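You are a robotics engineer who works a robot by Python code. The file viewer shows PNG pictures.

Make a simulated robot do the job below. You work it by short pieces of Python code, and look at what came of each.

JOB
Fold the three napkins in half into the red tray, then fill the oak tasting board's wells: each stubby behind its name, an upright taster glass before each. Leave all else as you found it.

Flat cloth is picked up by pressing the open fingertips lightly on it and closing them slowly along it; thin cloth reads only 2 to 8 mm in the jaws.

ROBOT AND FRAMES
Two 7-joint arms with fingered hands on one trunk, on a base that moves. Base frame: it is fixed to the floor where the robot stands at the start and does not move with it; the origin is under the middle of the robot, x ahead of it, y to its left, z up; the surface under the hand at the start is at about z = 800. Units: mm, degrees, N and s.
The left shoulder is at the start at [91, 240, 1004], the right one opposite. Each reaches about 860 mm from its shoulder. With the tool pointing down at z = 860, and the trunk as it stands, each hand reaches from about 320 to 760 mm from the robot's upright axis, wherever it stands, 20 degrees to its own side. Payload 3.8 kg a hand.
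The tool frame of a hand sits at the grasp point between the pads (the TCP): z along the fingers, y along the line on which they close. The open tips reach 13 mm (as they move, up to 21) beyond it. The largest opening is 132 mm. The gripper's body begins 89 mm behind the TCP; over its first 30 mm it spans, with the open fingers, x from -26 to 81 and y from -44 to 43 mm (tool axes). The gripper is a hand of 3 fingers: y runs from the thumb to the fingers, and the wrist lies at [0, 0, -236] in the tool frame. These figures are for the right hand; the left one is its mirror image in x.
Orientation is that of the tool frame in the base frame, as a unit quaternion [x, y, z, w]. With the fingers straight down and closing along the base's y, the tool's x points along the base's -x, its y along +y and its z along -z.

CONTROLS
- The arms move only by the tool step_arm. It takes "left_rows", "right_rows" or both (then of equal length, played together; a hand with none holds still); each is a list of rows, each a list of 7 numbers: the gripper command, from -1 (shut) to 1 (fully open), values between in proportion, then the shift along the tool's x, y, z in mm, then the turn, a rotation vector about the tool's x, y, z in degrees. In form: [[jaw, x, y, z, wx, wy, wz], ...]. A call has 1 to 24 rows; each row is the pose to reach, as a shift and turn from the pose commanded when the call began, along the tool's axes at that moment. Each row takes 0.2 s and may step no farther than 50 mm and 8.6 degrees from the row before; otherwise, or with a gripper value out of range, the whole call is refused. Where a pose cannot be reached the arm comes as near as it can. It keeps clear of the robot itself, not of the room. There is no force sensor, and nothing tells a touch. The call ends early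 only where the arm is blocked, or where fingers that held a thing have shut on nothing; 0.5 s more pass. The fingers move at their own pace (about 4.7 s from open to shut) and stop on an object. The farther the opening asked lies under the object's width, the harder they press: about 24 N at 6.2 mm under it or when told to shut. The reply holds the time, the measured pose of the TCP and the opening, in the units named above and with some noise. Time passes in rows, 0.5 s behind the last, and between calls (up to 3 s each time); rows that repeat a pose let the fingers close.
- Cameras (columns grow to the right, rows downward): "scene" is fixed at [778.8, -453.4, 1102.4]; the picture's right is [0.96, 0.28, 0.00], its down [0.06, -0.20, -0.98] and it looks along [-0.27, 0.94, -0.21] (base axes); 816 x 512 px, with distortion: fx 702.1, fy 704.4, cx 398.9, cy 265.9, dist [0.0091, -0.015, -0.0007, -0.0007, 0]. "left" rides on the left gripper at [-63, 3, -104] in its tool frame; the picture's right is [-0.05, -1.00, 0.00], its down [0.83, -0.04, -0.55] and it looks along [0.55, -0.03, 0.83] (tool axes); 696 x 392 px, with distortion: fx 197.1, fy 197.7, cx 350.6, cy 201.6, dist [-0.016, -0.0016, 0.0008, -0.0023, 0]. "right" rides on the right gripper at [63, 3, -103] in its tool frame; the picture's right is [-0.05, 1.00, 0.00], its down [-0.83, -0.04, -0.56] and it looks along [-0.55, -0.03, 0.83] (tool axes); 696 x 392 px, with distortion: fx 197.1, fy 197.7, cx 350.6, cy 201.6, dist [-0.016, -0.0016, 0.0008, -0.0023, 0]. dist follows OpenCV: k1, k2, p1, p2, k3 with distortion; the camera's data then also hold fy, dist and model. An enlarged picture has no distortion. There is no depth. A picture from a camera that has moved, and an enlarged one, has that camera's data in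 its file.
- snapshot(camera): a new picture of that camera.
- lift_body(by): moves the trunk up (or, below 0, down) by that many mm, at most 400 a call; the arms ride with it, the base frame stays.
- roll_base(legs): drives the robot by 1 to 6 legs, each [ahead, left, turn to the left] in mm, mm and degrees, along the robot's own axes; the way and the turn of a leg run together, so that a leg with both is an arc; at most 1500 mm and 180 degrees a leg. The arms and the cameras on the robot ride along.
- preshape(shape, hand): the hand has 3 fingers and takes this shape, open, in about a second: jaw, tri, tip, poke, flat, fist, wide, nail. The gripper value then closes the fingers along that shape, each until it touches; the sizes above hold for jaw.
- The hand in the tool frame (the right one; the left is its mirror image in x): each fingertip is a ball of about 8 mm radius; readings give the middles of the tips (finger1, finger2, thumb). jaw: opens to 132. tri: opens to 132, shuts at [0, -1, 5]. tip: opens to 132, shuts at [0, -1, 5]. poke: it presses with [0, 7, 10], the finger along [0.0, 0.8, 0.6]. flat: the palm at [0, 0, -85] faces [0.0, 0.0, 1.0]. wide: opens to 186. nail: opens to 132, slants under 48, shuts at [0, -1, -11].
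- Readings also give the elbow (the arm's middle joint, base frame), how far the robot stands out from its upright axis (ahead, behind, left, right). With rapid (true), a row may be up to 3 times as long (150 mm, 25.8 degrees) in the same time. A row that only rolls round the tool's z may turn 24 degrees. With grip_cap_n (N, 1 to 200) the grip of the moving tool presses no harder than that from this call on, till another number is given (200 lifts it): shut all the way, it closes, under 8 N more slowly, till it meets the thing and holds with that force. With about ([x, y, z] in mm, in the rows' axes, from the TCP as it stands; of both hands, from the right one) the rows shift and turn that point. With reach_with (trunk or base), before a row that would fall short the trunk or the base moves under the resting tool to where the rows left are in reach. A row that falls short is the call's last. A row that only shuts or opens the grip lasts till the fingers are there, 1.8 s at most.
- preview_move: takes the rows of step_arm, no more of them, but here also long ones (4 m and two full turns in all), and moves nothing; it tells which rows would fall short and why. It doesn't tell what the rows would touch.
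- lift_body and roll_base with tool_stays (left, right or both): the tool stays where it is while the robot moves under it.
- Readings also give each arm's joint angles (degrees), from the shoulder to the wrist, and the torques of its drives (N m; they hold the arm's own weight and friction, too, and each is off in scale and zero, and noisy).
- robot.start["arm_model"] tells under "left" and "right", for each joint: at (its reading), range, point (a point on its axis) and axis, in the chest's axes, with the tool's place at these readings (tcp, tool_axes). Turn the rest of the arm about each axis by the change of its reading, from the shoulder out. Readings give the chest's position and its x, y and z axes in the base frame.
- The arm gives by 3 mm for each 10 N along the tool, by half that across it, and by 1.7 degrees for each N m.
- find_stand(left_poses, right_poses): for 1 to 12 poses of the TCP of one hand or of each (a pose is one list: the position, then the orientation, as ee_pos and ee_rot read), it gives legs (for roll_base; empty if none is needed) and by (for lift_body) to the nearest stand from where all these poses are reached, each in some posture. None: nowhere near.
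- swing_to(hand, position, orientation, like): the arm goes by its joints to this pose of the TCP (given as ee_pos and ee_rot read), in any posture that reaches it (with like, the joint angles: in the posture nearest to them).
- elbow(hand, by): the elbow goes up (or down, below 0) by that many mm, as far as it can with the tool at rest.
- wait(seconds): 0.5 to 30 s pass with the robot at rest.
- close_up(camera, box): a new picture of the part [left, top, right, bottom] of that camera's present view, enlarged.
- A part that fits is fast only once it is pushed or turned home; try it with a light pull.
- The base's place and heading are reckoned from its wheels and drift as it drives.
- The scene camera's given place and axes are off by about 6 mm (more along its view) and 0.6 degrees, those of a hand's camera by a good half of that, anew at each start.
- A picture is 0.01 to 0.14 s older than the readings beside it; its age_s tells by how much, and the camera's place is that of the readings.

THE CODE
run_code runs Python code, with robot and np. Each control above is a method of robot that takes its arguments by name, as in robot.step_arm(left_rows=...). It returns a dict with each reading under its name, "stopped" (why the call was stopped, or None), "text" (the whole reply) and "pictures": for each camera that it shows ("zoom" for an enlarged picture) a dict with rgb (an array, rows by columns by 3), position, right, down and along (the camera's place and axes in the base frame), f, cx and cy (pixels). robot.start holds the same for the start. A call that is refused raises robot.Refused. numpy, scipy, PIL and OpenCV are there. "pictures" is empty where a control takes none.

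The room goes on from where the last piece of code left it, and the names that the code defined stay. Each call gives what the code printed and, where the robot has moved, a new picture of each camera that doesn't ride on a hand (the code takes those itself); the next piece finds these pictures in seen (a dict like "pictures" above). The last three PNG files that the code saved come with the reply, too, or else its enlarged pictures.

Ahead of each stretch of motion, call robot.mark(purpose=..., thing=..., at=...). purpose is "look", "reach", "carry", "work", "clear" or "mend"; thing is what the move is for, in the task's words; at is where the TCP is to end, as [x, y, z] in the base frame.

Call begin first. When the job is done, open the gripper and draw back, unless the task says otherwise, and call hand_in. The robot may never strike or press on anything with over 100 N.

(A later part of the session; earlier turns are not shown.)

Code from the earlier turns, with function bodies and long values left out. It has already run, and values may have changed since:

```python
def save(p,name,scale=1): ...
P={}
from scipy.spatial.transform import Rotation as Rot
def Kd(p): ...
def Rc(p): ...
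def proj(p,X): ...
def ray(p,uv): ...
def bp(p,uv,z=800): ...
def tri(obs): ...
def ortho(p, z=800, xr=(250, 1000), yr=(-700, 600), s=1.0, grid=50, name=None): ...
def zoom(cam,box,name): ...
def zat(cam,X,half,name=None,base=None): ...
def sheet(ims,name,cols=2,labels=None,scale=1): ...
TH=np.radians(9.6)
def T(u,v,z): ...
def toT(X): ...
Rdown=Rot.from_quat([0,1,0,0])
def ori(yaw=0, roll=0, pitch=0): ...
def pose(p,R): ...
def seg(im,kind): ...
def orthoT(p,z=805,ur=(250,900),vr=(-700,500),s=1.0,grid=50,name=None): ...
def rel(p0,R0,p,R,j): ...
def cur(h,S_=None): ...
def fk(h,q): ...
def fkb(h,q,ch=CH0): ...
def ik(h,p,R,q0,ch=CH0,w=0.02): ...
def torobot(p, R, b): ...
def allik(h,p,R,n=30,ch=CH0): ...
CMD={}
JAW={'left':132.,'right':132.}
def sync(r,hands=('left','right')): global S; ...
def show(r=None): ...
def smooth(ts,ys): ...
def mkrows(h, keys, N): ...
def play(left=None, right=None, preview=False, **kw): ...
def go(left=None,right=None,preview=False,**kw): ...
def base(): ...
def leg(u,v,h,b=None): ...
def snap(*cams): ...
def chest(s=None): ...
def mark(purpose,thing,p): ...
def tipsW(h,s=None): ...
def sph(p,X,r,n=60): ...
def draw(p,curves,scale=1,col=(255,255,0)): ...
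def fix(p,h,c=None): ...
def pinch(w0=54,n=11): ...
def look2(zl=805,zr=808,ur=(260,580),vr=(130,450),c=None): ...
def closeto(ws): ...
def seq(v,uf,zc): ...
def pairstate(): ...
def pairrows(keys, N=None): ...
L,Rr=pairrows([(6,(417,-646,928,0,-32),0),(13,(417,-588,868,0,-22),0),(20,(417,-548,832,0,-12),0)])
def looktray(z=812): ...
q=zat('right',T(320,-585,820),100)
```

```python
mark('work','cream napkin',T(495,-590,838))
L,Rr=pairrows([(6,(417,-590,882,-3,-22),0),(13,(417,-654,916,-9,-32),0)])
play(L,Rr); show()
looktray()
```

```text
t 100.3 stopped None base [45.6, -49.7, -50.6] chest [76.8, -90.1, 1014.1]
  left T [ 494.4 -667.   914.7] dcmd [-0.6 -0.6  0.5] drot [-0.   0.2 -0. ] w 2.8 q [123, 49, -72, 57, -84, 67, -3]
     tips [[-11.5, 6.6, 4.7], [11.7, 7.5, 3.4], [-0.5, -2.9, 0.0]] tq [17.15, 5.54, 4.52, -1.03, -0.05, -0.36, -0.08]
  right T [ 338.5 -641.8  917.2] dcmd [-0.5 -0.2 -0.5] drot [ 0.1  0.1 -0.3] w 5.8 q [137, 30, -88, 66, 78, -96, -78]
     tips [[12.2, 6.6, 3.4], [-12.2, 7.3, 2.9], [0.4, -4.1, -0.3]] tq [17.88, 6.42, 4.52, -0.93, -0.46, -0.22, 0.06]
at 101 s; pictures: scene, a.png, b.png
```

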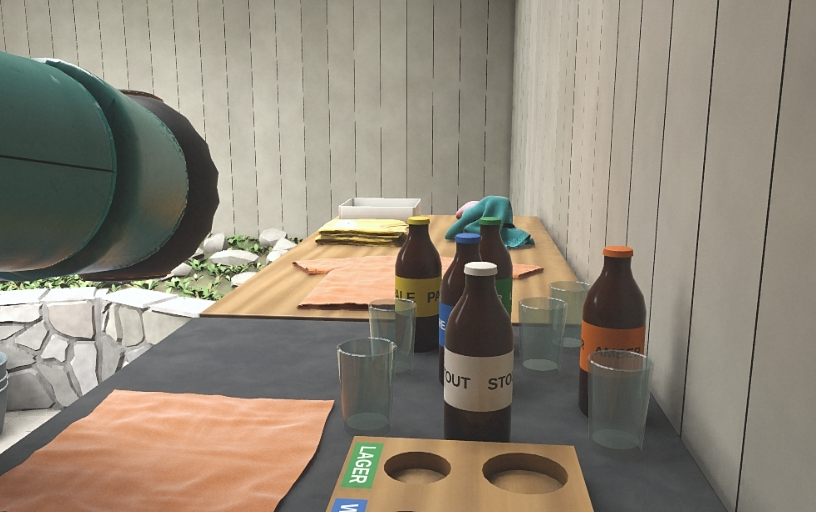

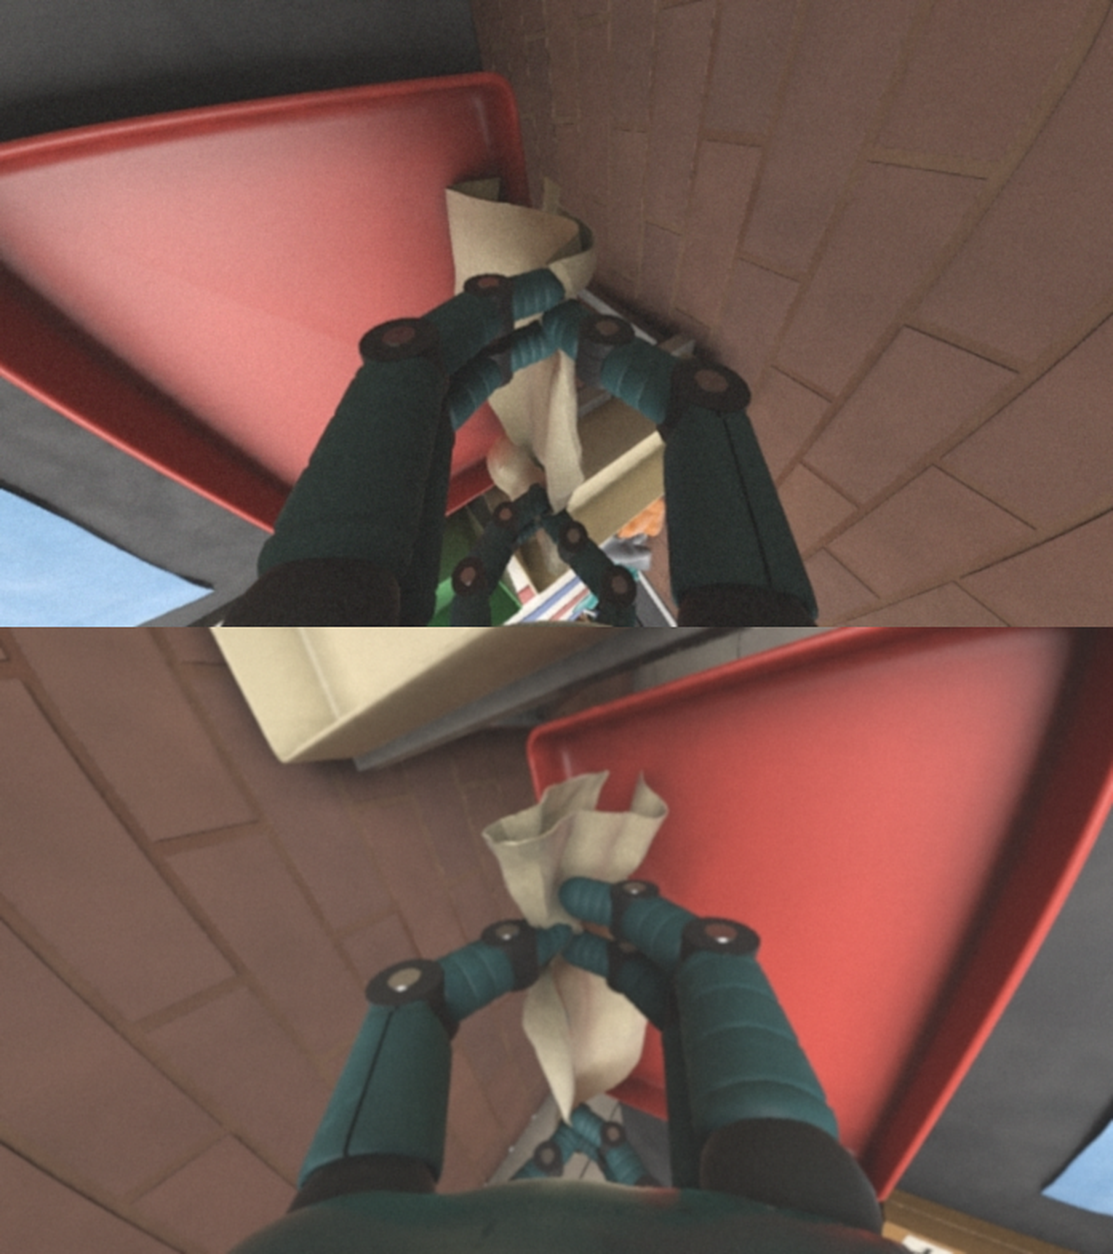

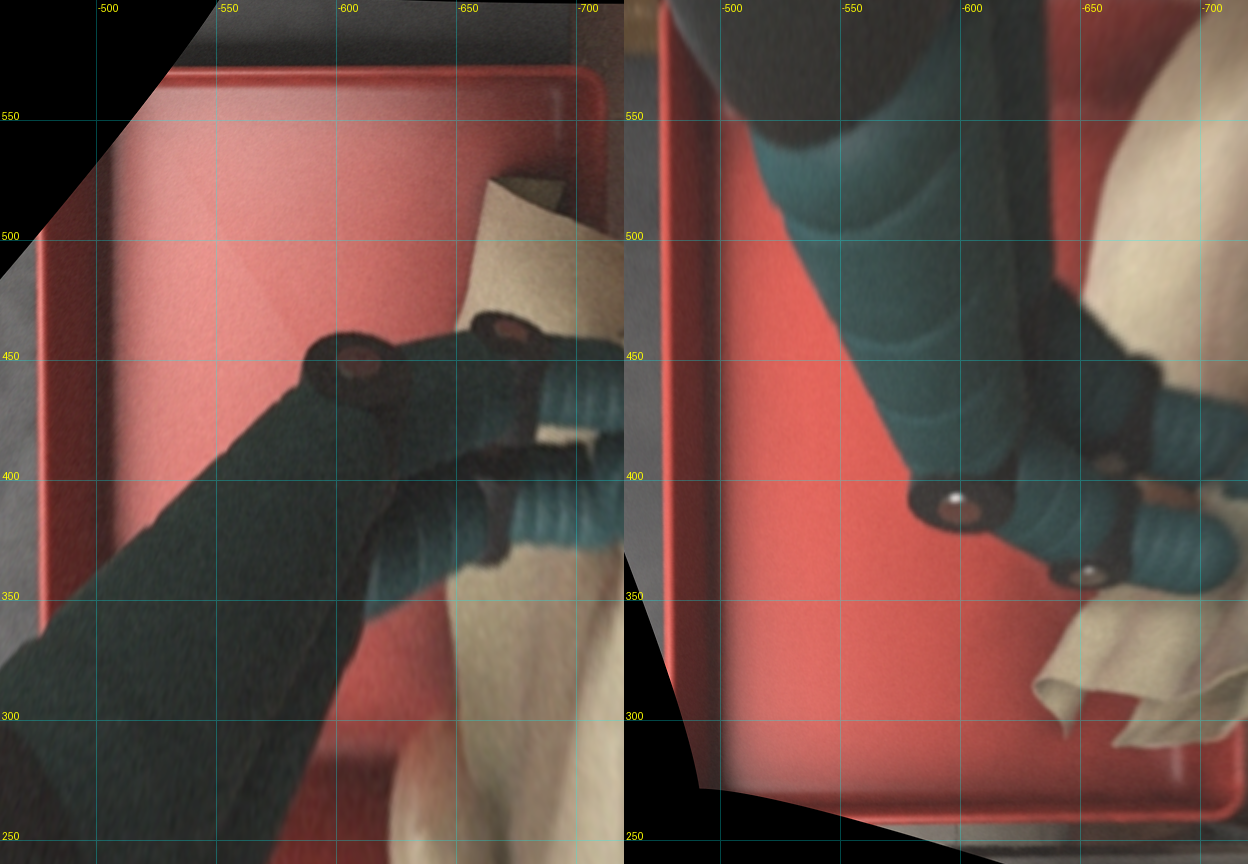

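```python
L,Rr=pairrows([(7,(417,-620,878,-9,-28),0),(14,(417,-580,836,-9,-24),0)])
play(L,Rr); show()
looktray()
```

```text
t 103.6 stopped None base [45.6, -49.8, -50.6] chest [76.7, -90.2, 1014.3]
  left T [ 494.2 -592.5  834.4] dcmd [-0.8 -0.2  0.1] drot [-0.2  0.   0.1] w 2.8 q [118, 59, -78, 77, -87, 65, 7]
     tips [[-11.5, 6.6, 4.7], [11.7, 7.5, 3.4], [-0.5, -2.9, 0.0]] tq [15.9, 6.21, 4.79, -1.64, -0.25, -0.33, -0.05]
  right T [ 338.6 -568.   837.1] dcmd [-0.4 -0.4 -0.6] drot [-0.  -0.1 -0.1] w 5.8 q [131, 30, -87, 78, 81, -93, -65]
     tips [[12.2, 6.6, 3.4], [-12.2, 7.3, 2.9], [0.4, -4.1, -0.3]] tq [17.34, 4.95, 5.28, -0.55, -0.27, -0.28, 0.05]
at 104 s; pictures: scene, a.png, b.png
```

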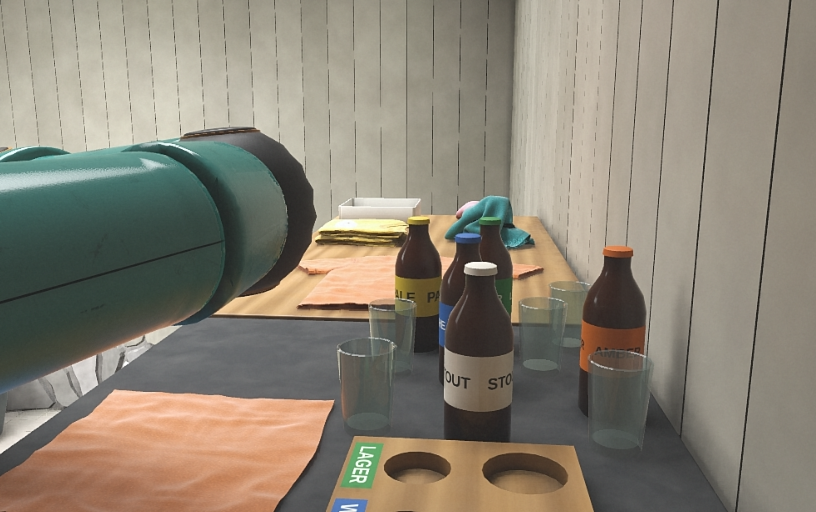

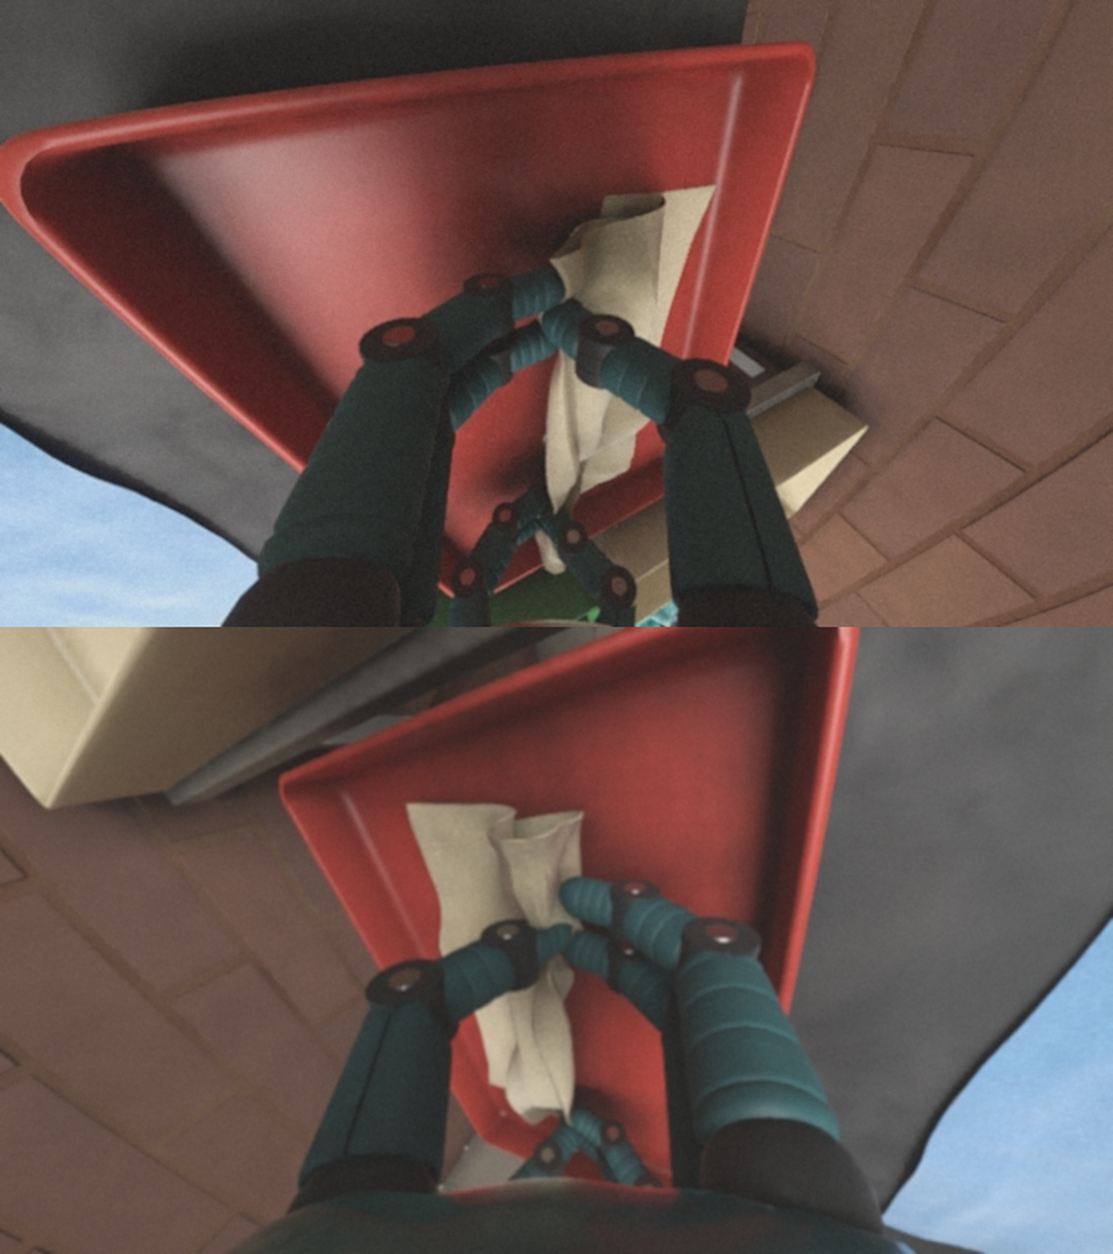

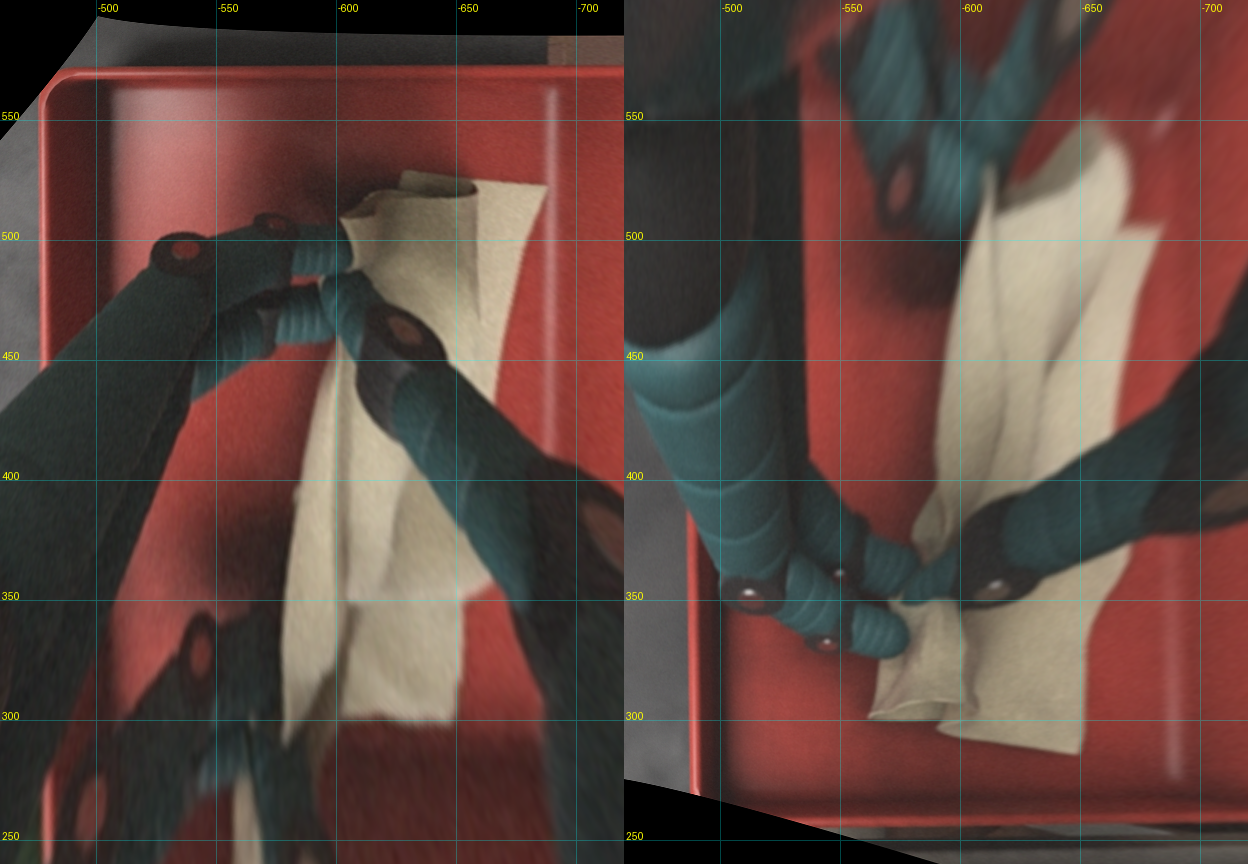

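```python
q=zat('left',T(500,-635,815),85); save(q,'a.png',2)
q=zat('right',T(450,-630,815),85); save(q,'b.png',2)
q=zat('right',T(320,-605,820),100); save(q,'c.png',2)
```

```text
at 104 s; pictures: a.png, b.png, c.png
```

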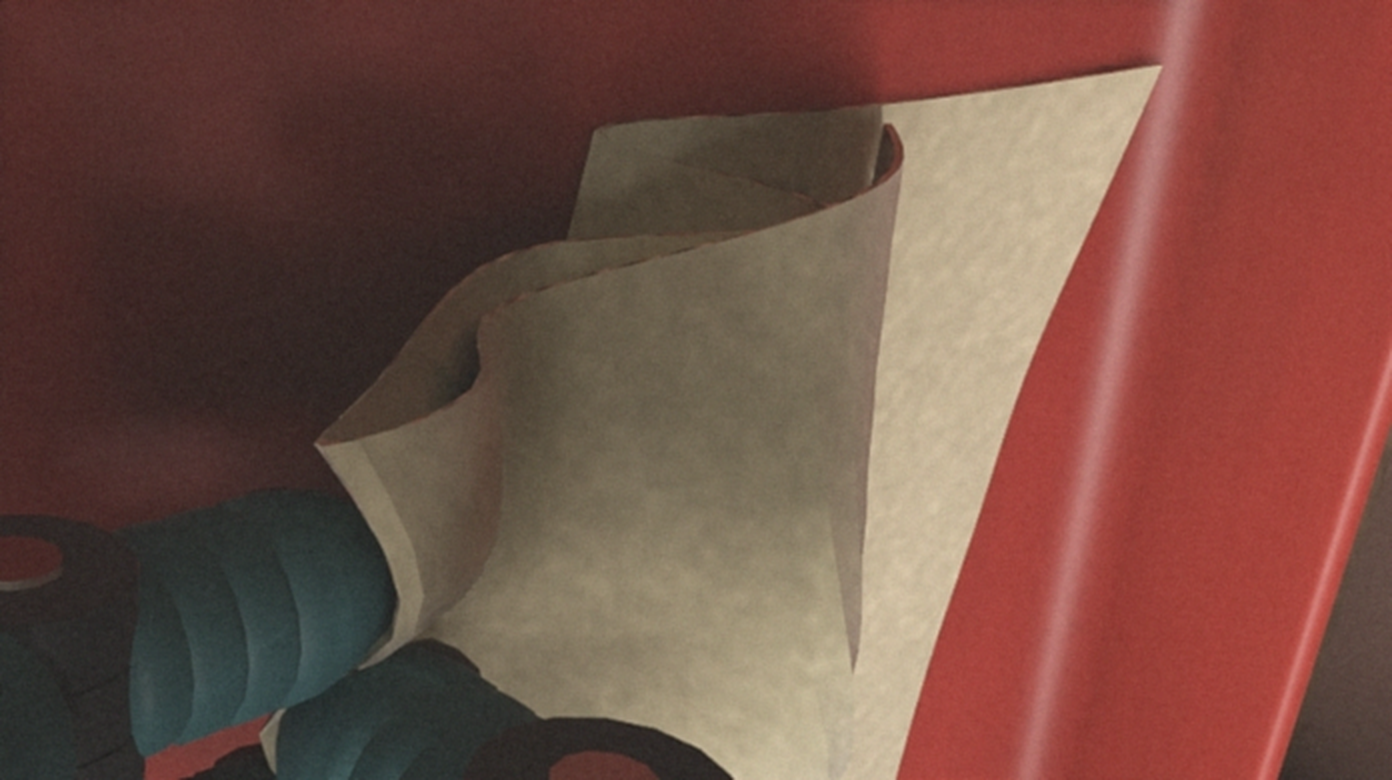

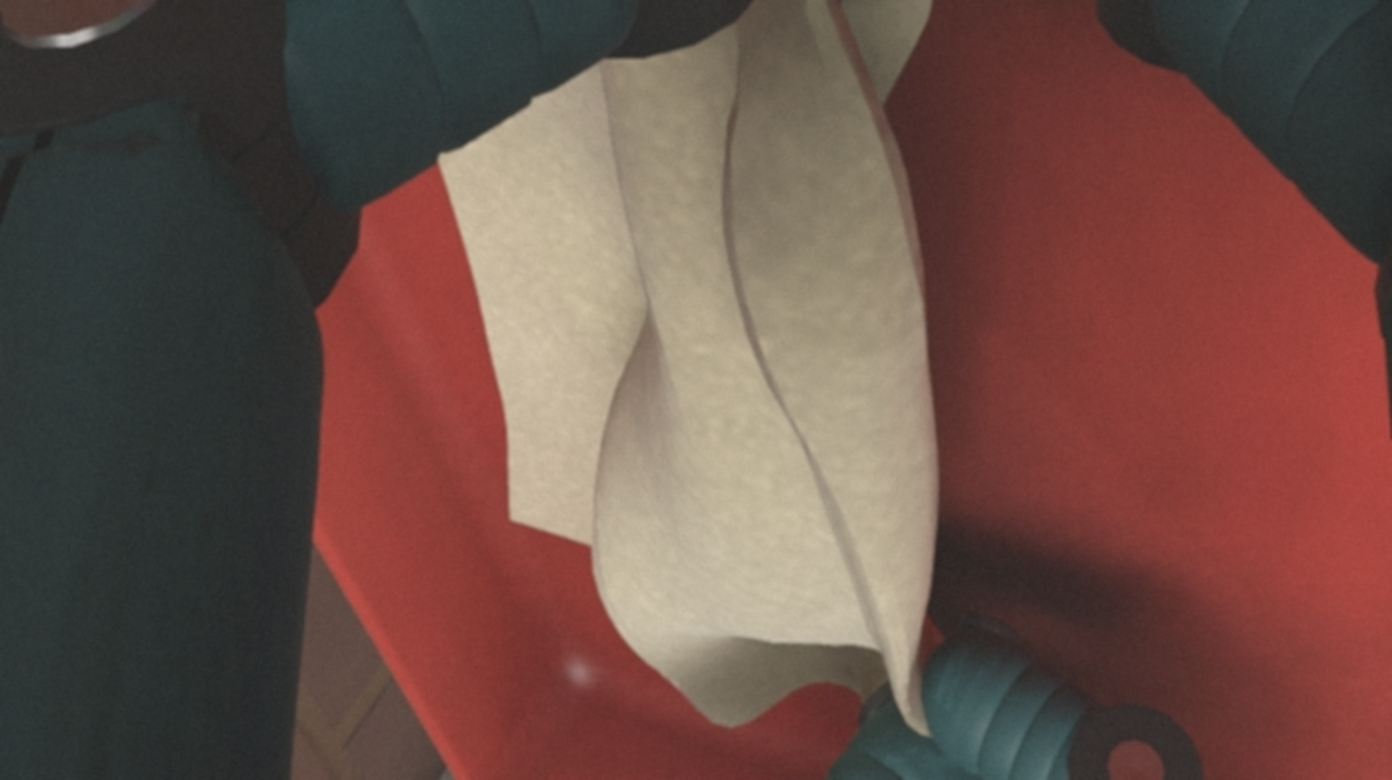

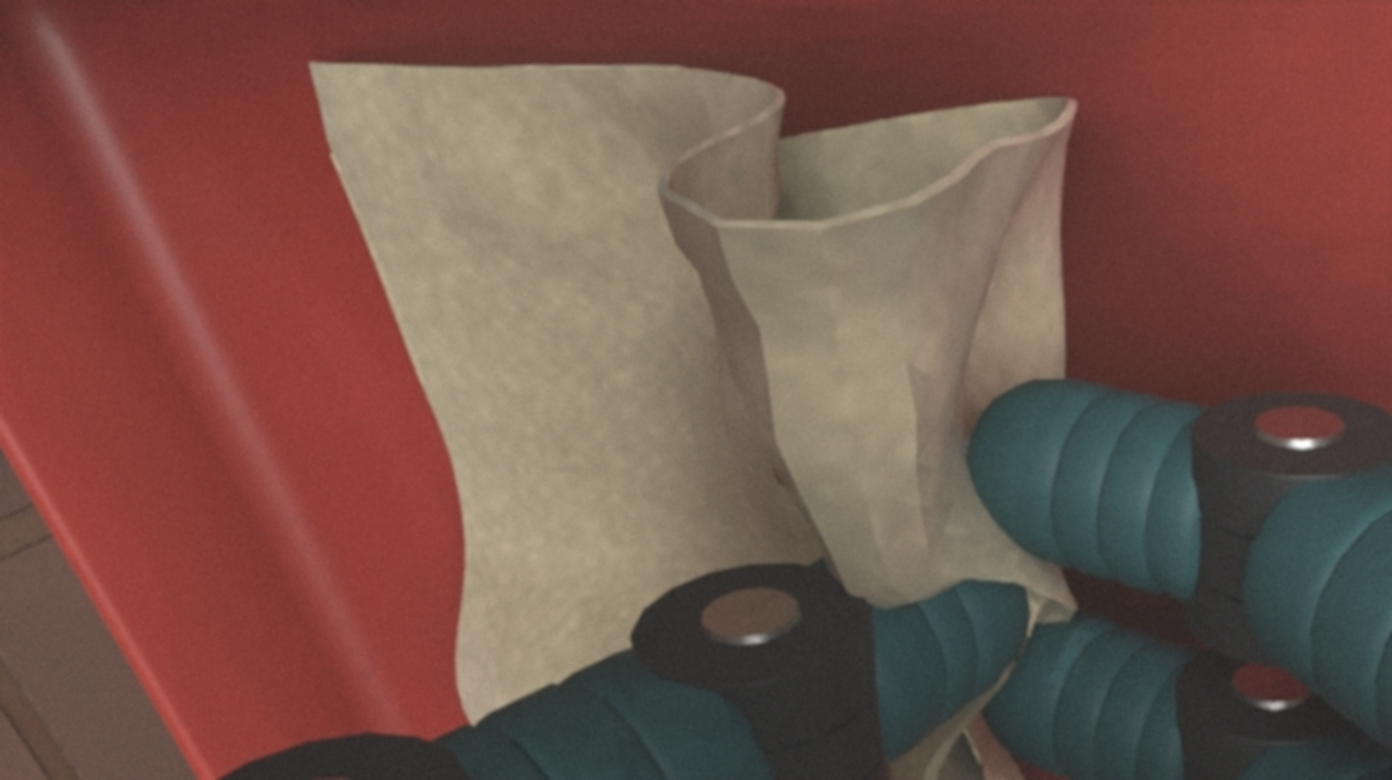

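```python
mark('work','cream napkin',T(496,-572,828))
L,Rr=pairrows([(6,(417,-565,829,-5,-15),0)])
play(L,Rr)
mark('clear','cream napkin',T(496,-520,930))
L,Rr=pairrows([(5,(417,-562,831,-5,-12),24),(11,(417,-532,848,-3,-5),26),(18,(417,-515,930,0,0),40)])
play(L,Rr); show()
looktray()
```

```text
t 109.2 stopped None base [45.6, -49.7, -50.6] chest [76.8, -89.9, 1015.6]
  left T [ 495.  -515.1  928.6] dcmd [-1.  -0.1  0.4] drot [-0.4  0.1 -0.2] w 37.8 q [131, 55, -80, 68, -77, 99, 12]
     tips [[-12.0, 27.8, 4.9], [12.1, 27.5, 6.3], [-0.6, -29.6, 5.6]] tq [16.39, 3.55, 4.31, -1.99, -0.03, 0.09, 0.1]
  right T [ 337.2 -514.6  931.6] dcmd [-0.8  0.4 -0.1] drot [ 0.1  0.1 -0.3] w 38.5 q [134, 33, -74, 70, 103, -100, -82]
     tips [[11.6, 28.0, 5.2], [-11.9, 28.1, 5.0], [-0.8, -28.9, 5.2]] tq [17.97, 4.86, 5.25, -0.47, 0.02, -0.09, 0.03]
at 109 s; pictures: scene, a.png, b.png
```

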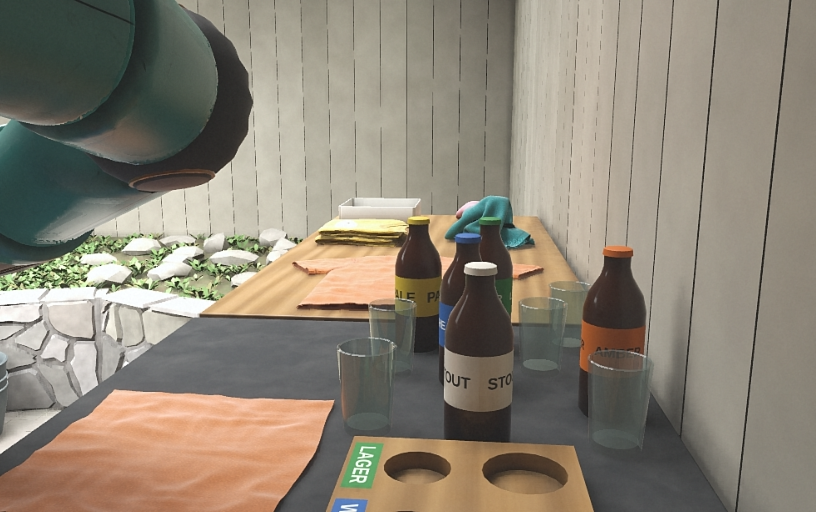

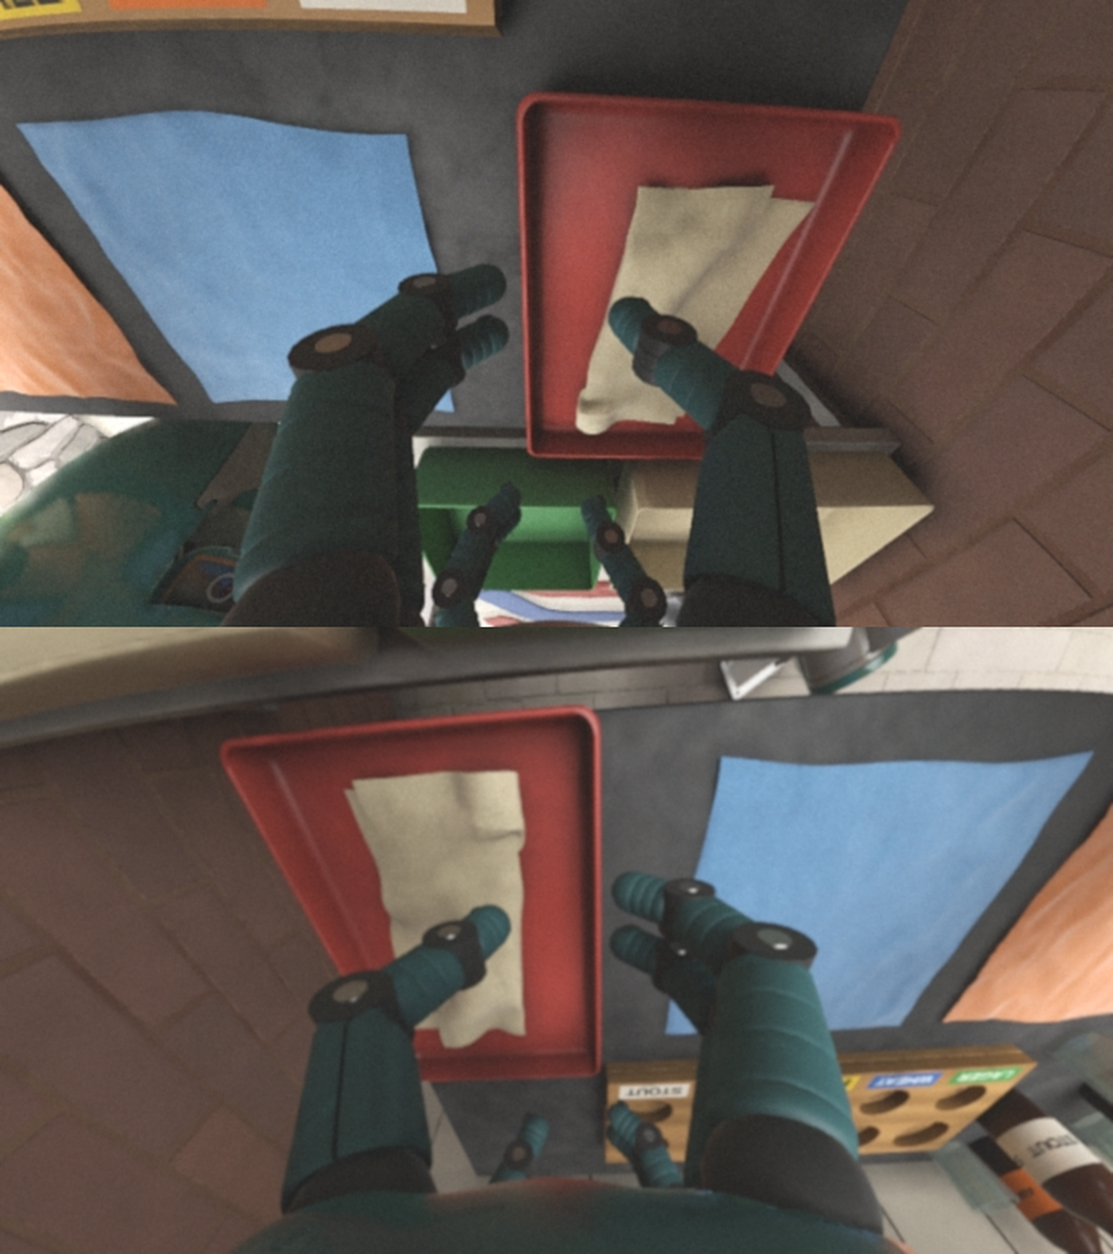

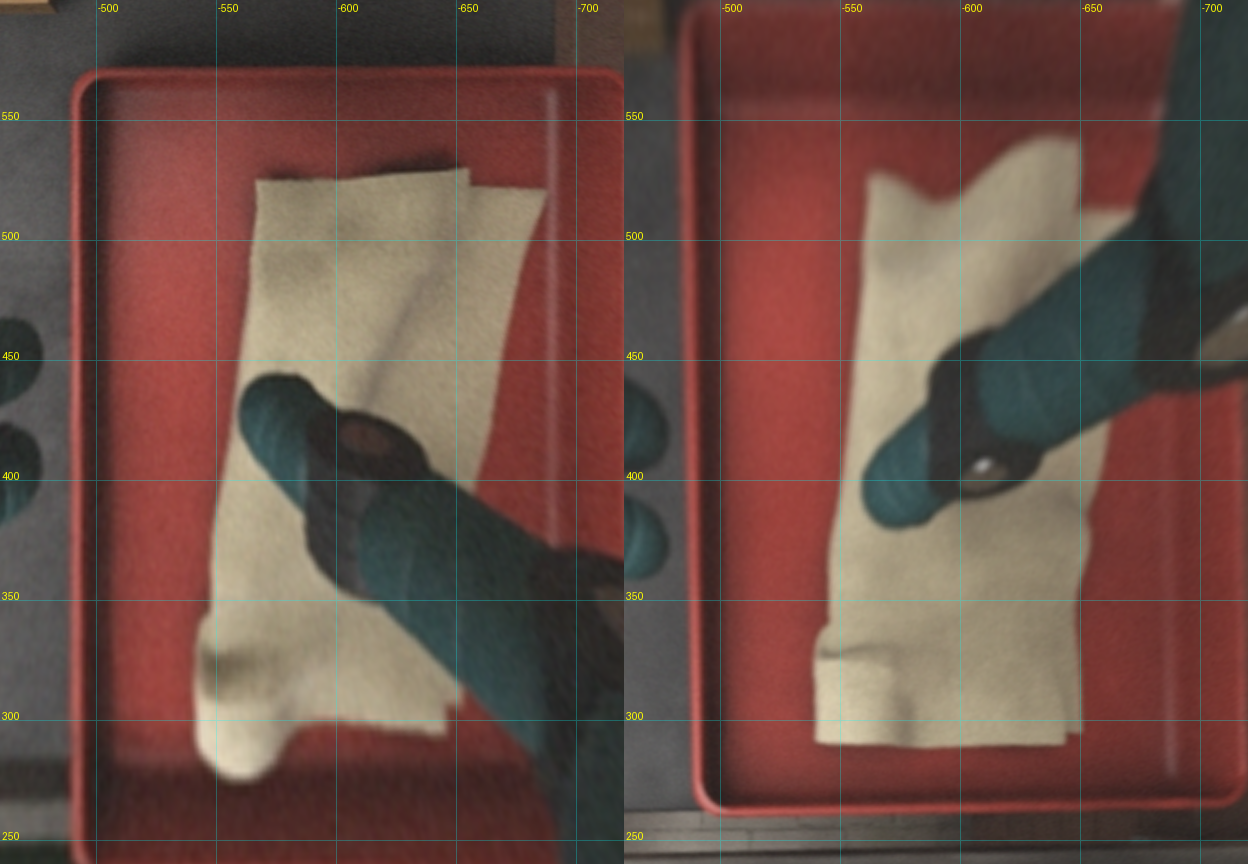

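```python
q=zat('left',T(475,-625,815),80); save(q,'a.png',2)
q=zat('right',T(470,-625,815),60); save(q,'b.png',2)
q=zat('right',T(340,-595,820),90); save(q,'c.png',2)
```

```text
at 109 s; pictures: a.png, b.png, c.png
```

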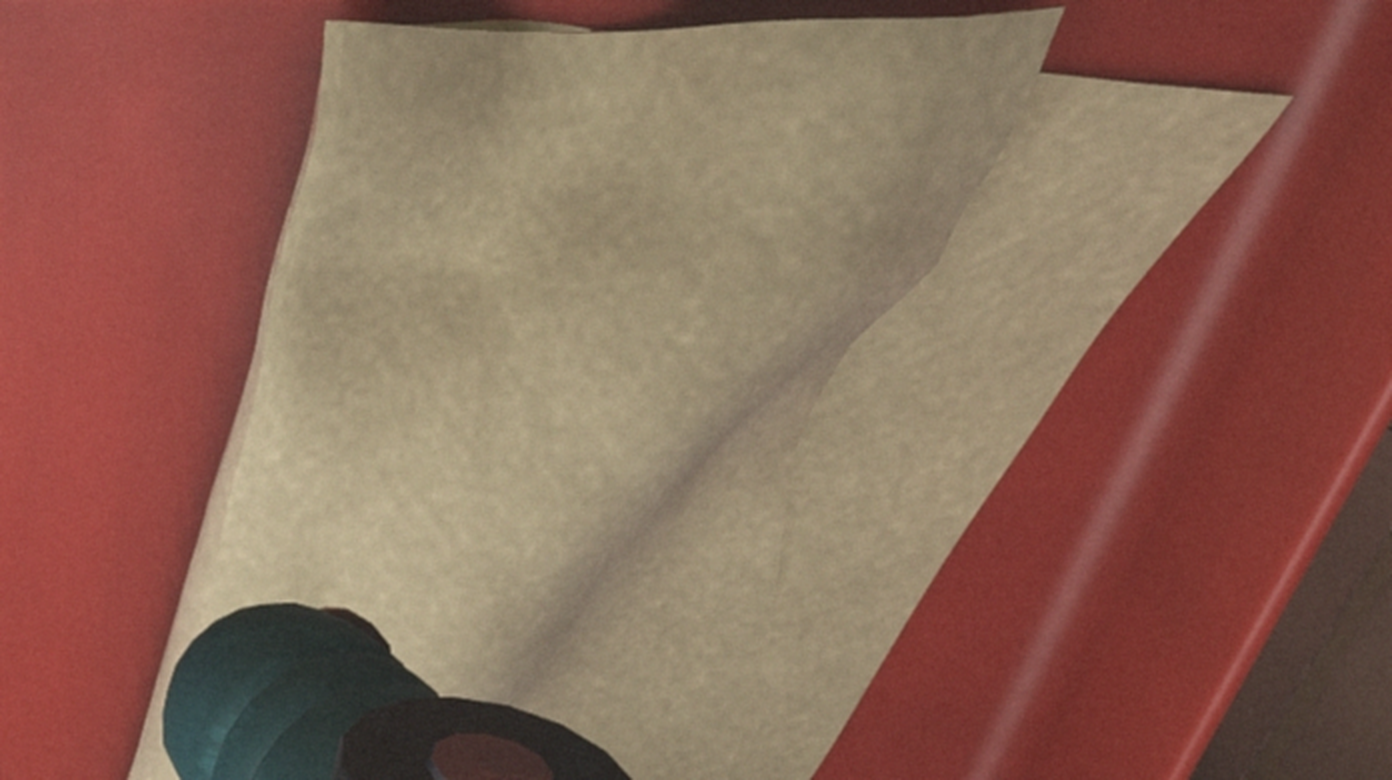

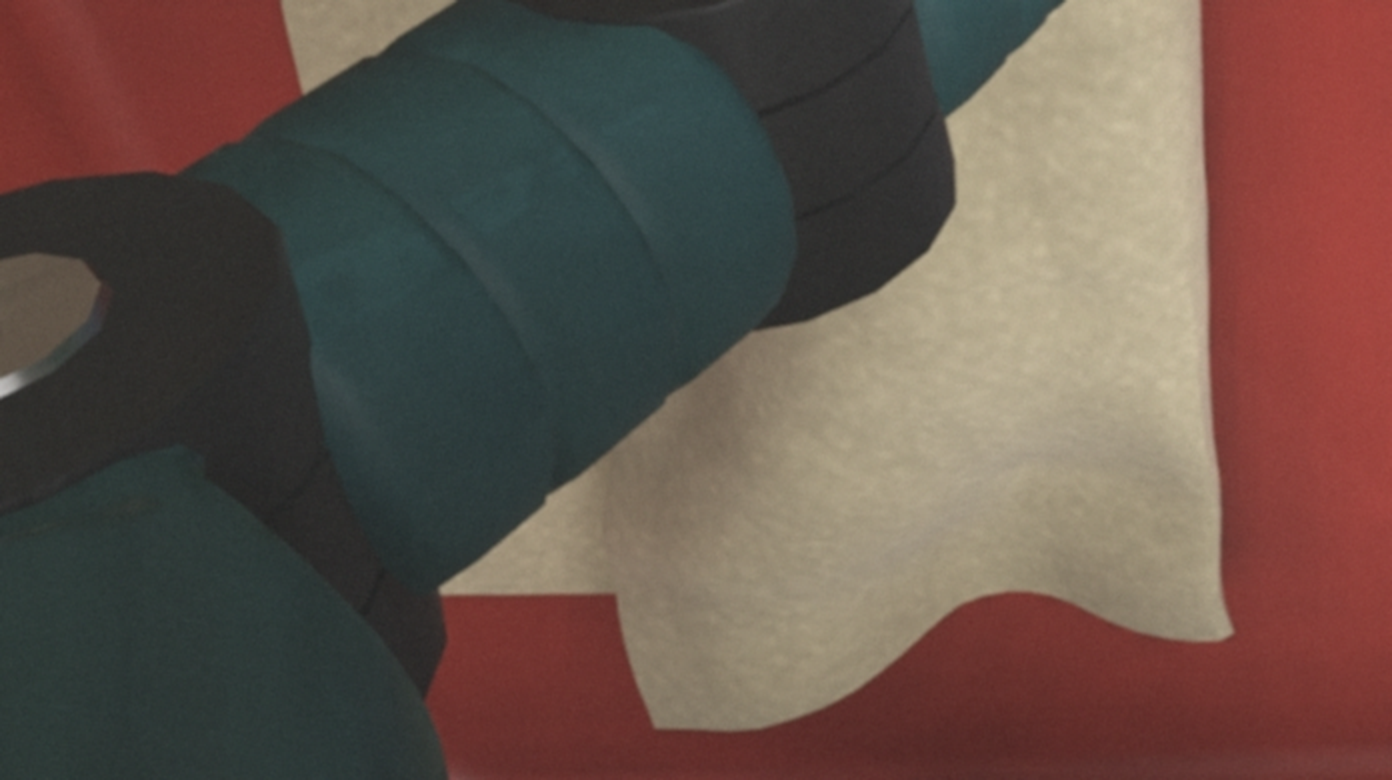

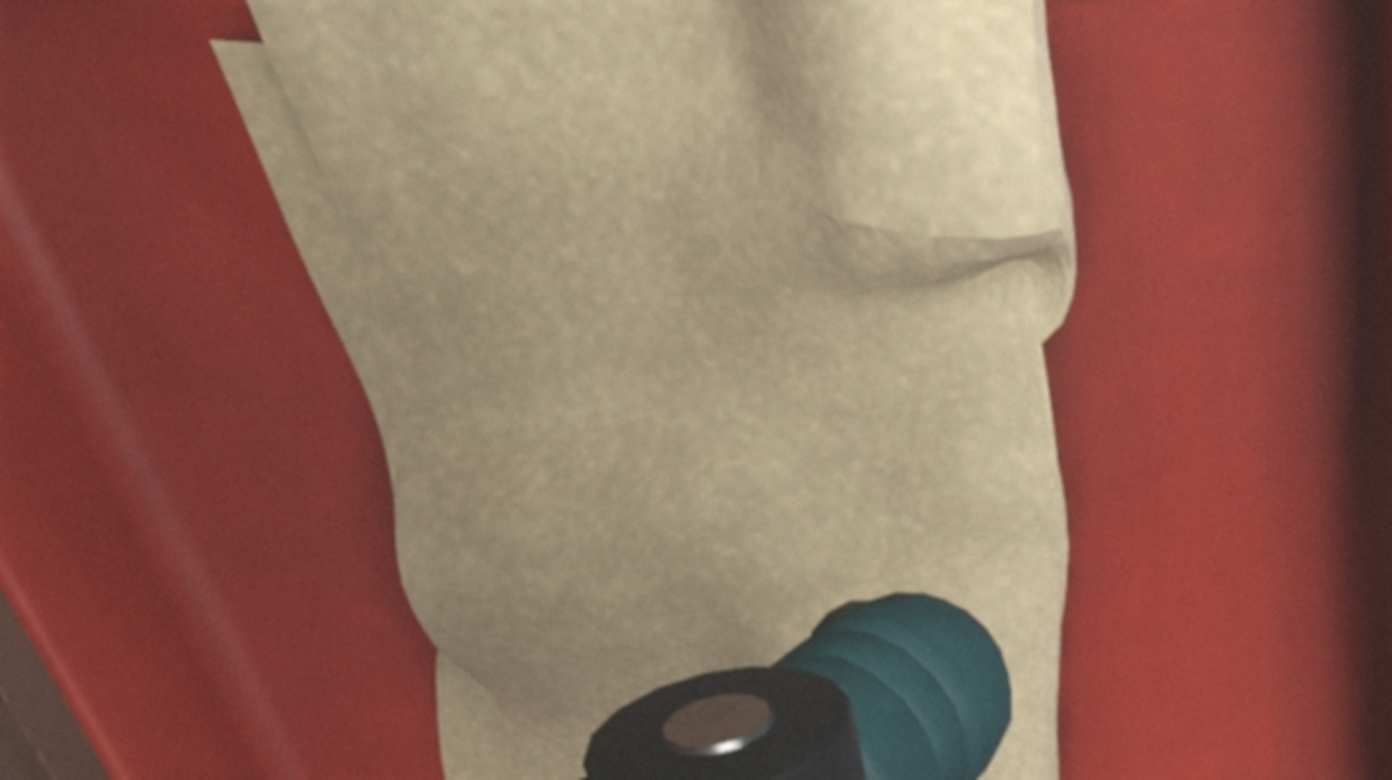

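```python
mark('work','cream napkin',T(500,-630,829))
go(left=[(9,T(500,-625,865),ori(0,-25),13),(15,T(500,-630,829),None,13)]); show()
looktray()
```

```text
t 112.5 stopped None base [45.6, -49.7, -50.6] chest [76.9, -90.0, 1015.4]
  left T [ 499.1 -630.4  829.3] dcmd [-0.9 -0.4  0.3] drot [ 0.1 -0.1 -0.2] w 14.0 q [119, 52, -80, 68, -90, 64, 14]
     tips [[-12.5, 14.0, 4.7], [12.3, 14.2, 4.5], [-0.3, -16.3, 3.8]] tq [17.07, 5.58, 4.44, -1.12, -0.23, -0.34, 0.05]
  right T [ 337.3 -514.9  931.4] dcmd [-0.7  0.1 -0.4] drot [-0.   0.1 -0.3] w 38.5 q [135, 33, -74, 70, 103, -100, -82]
     tips [[11.6, 28.0, 5.2], [-11.9, 28.1, 5.0], [-0.8, -28.9, 5.2]] tq [17.63, 5.27, 5.31, -0.28, 0.04, -0.05, 0.02]
at 113 s; pictures: scene, a.png, b.png
```

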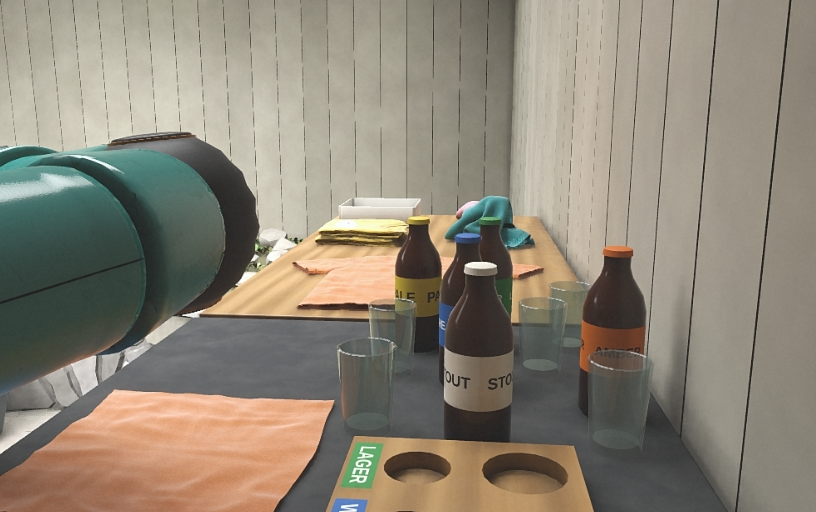

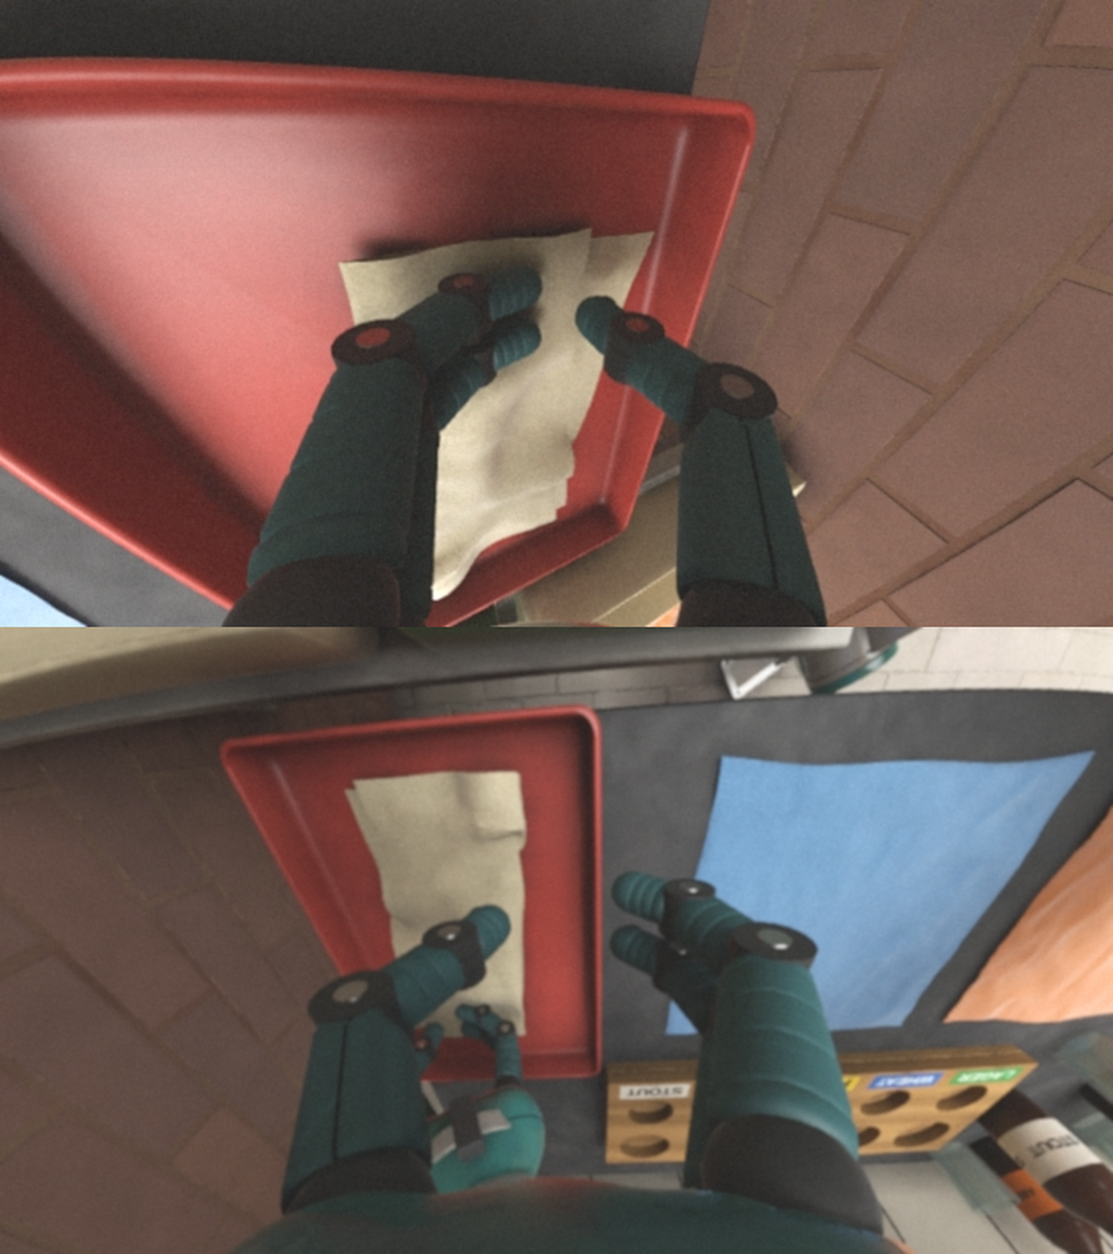

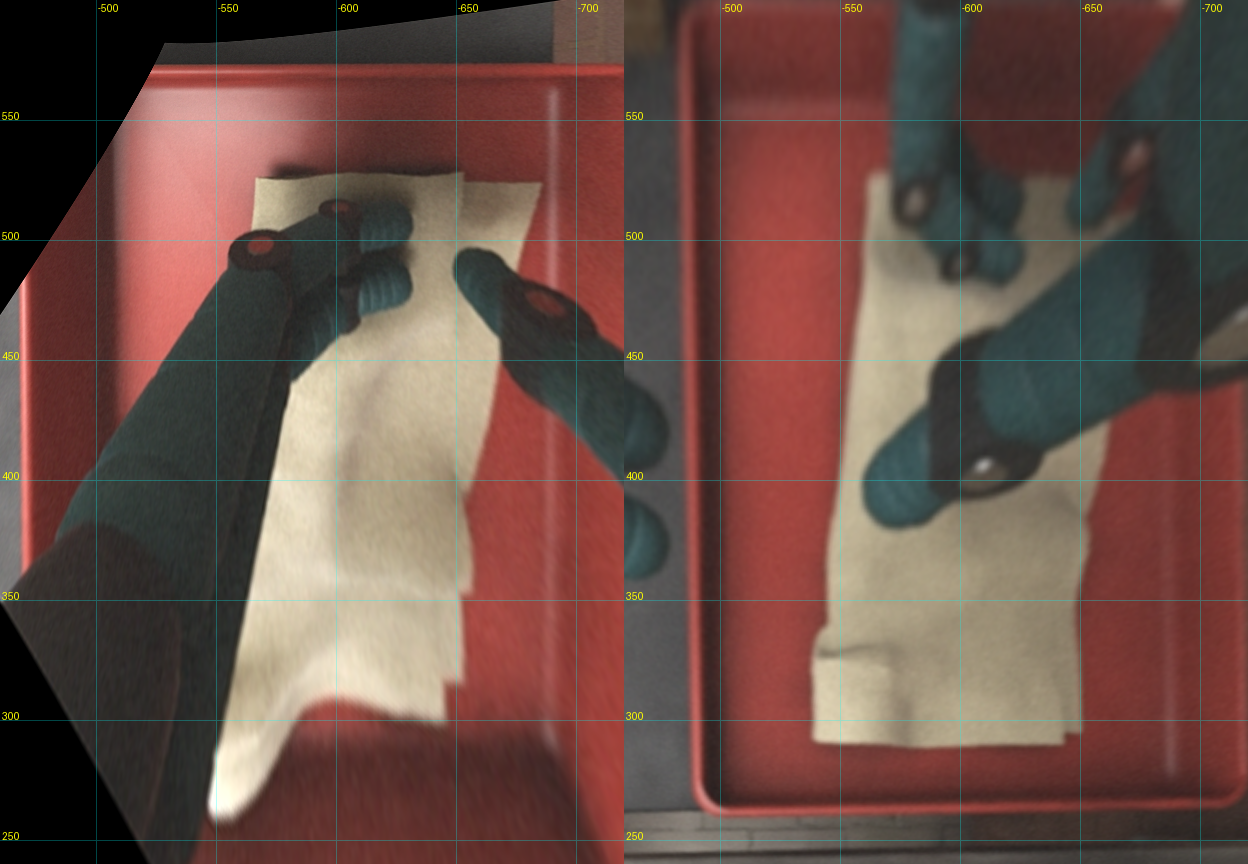

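```python
mark('work','cream napkin',T(500,-648,827))
go(left=[(2,T(500,-630,827),None,13),(10,T(500,-648,827),None,13)]); show()
looktray()
```

```text
t 114.7 stopped None base [45.6, -49.7, -50.6] chest [76.9, -89.9, 1015.4]
  left T [ 499.4 -648.5  827.1] dcmd [-0.6 -0.5  0.1] drot [ 0.1 -0.1 -0.2] w 14.0 q [119, 48, -79, 61, -89, 64, 10]
     tips [[-12.5, 14.0, 4.7], [12.3, 14.2, 4.5], [-0.3, -16.3, 3.8]] tq [17.93, 5.9, 4.37, -0.88, -0.05, -0.3, -0.03]
  right T [ 337.3 -514.8  931.5] dcmd [-0.7  0.2 -0.2] drot [-0.   0.1 -0.3] w 38.5 q [135, 33, -74, 70, 103, -100, -82]
     tips [[11.6, 28.0, 5.2], [-11.9, 28.1, 5.0], [-0.8, -28.9, 5.2]] tq [17.66, 5.38, 5.3, -0.35, 0.0, -0.04, 0.03]
at 115 s; pictures: scene, a.png, b.png
```

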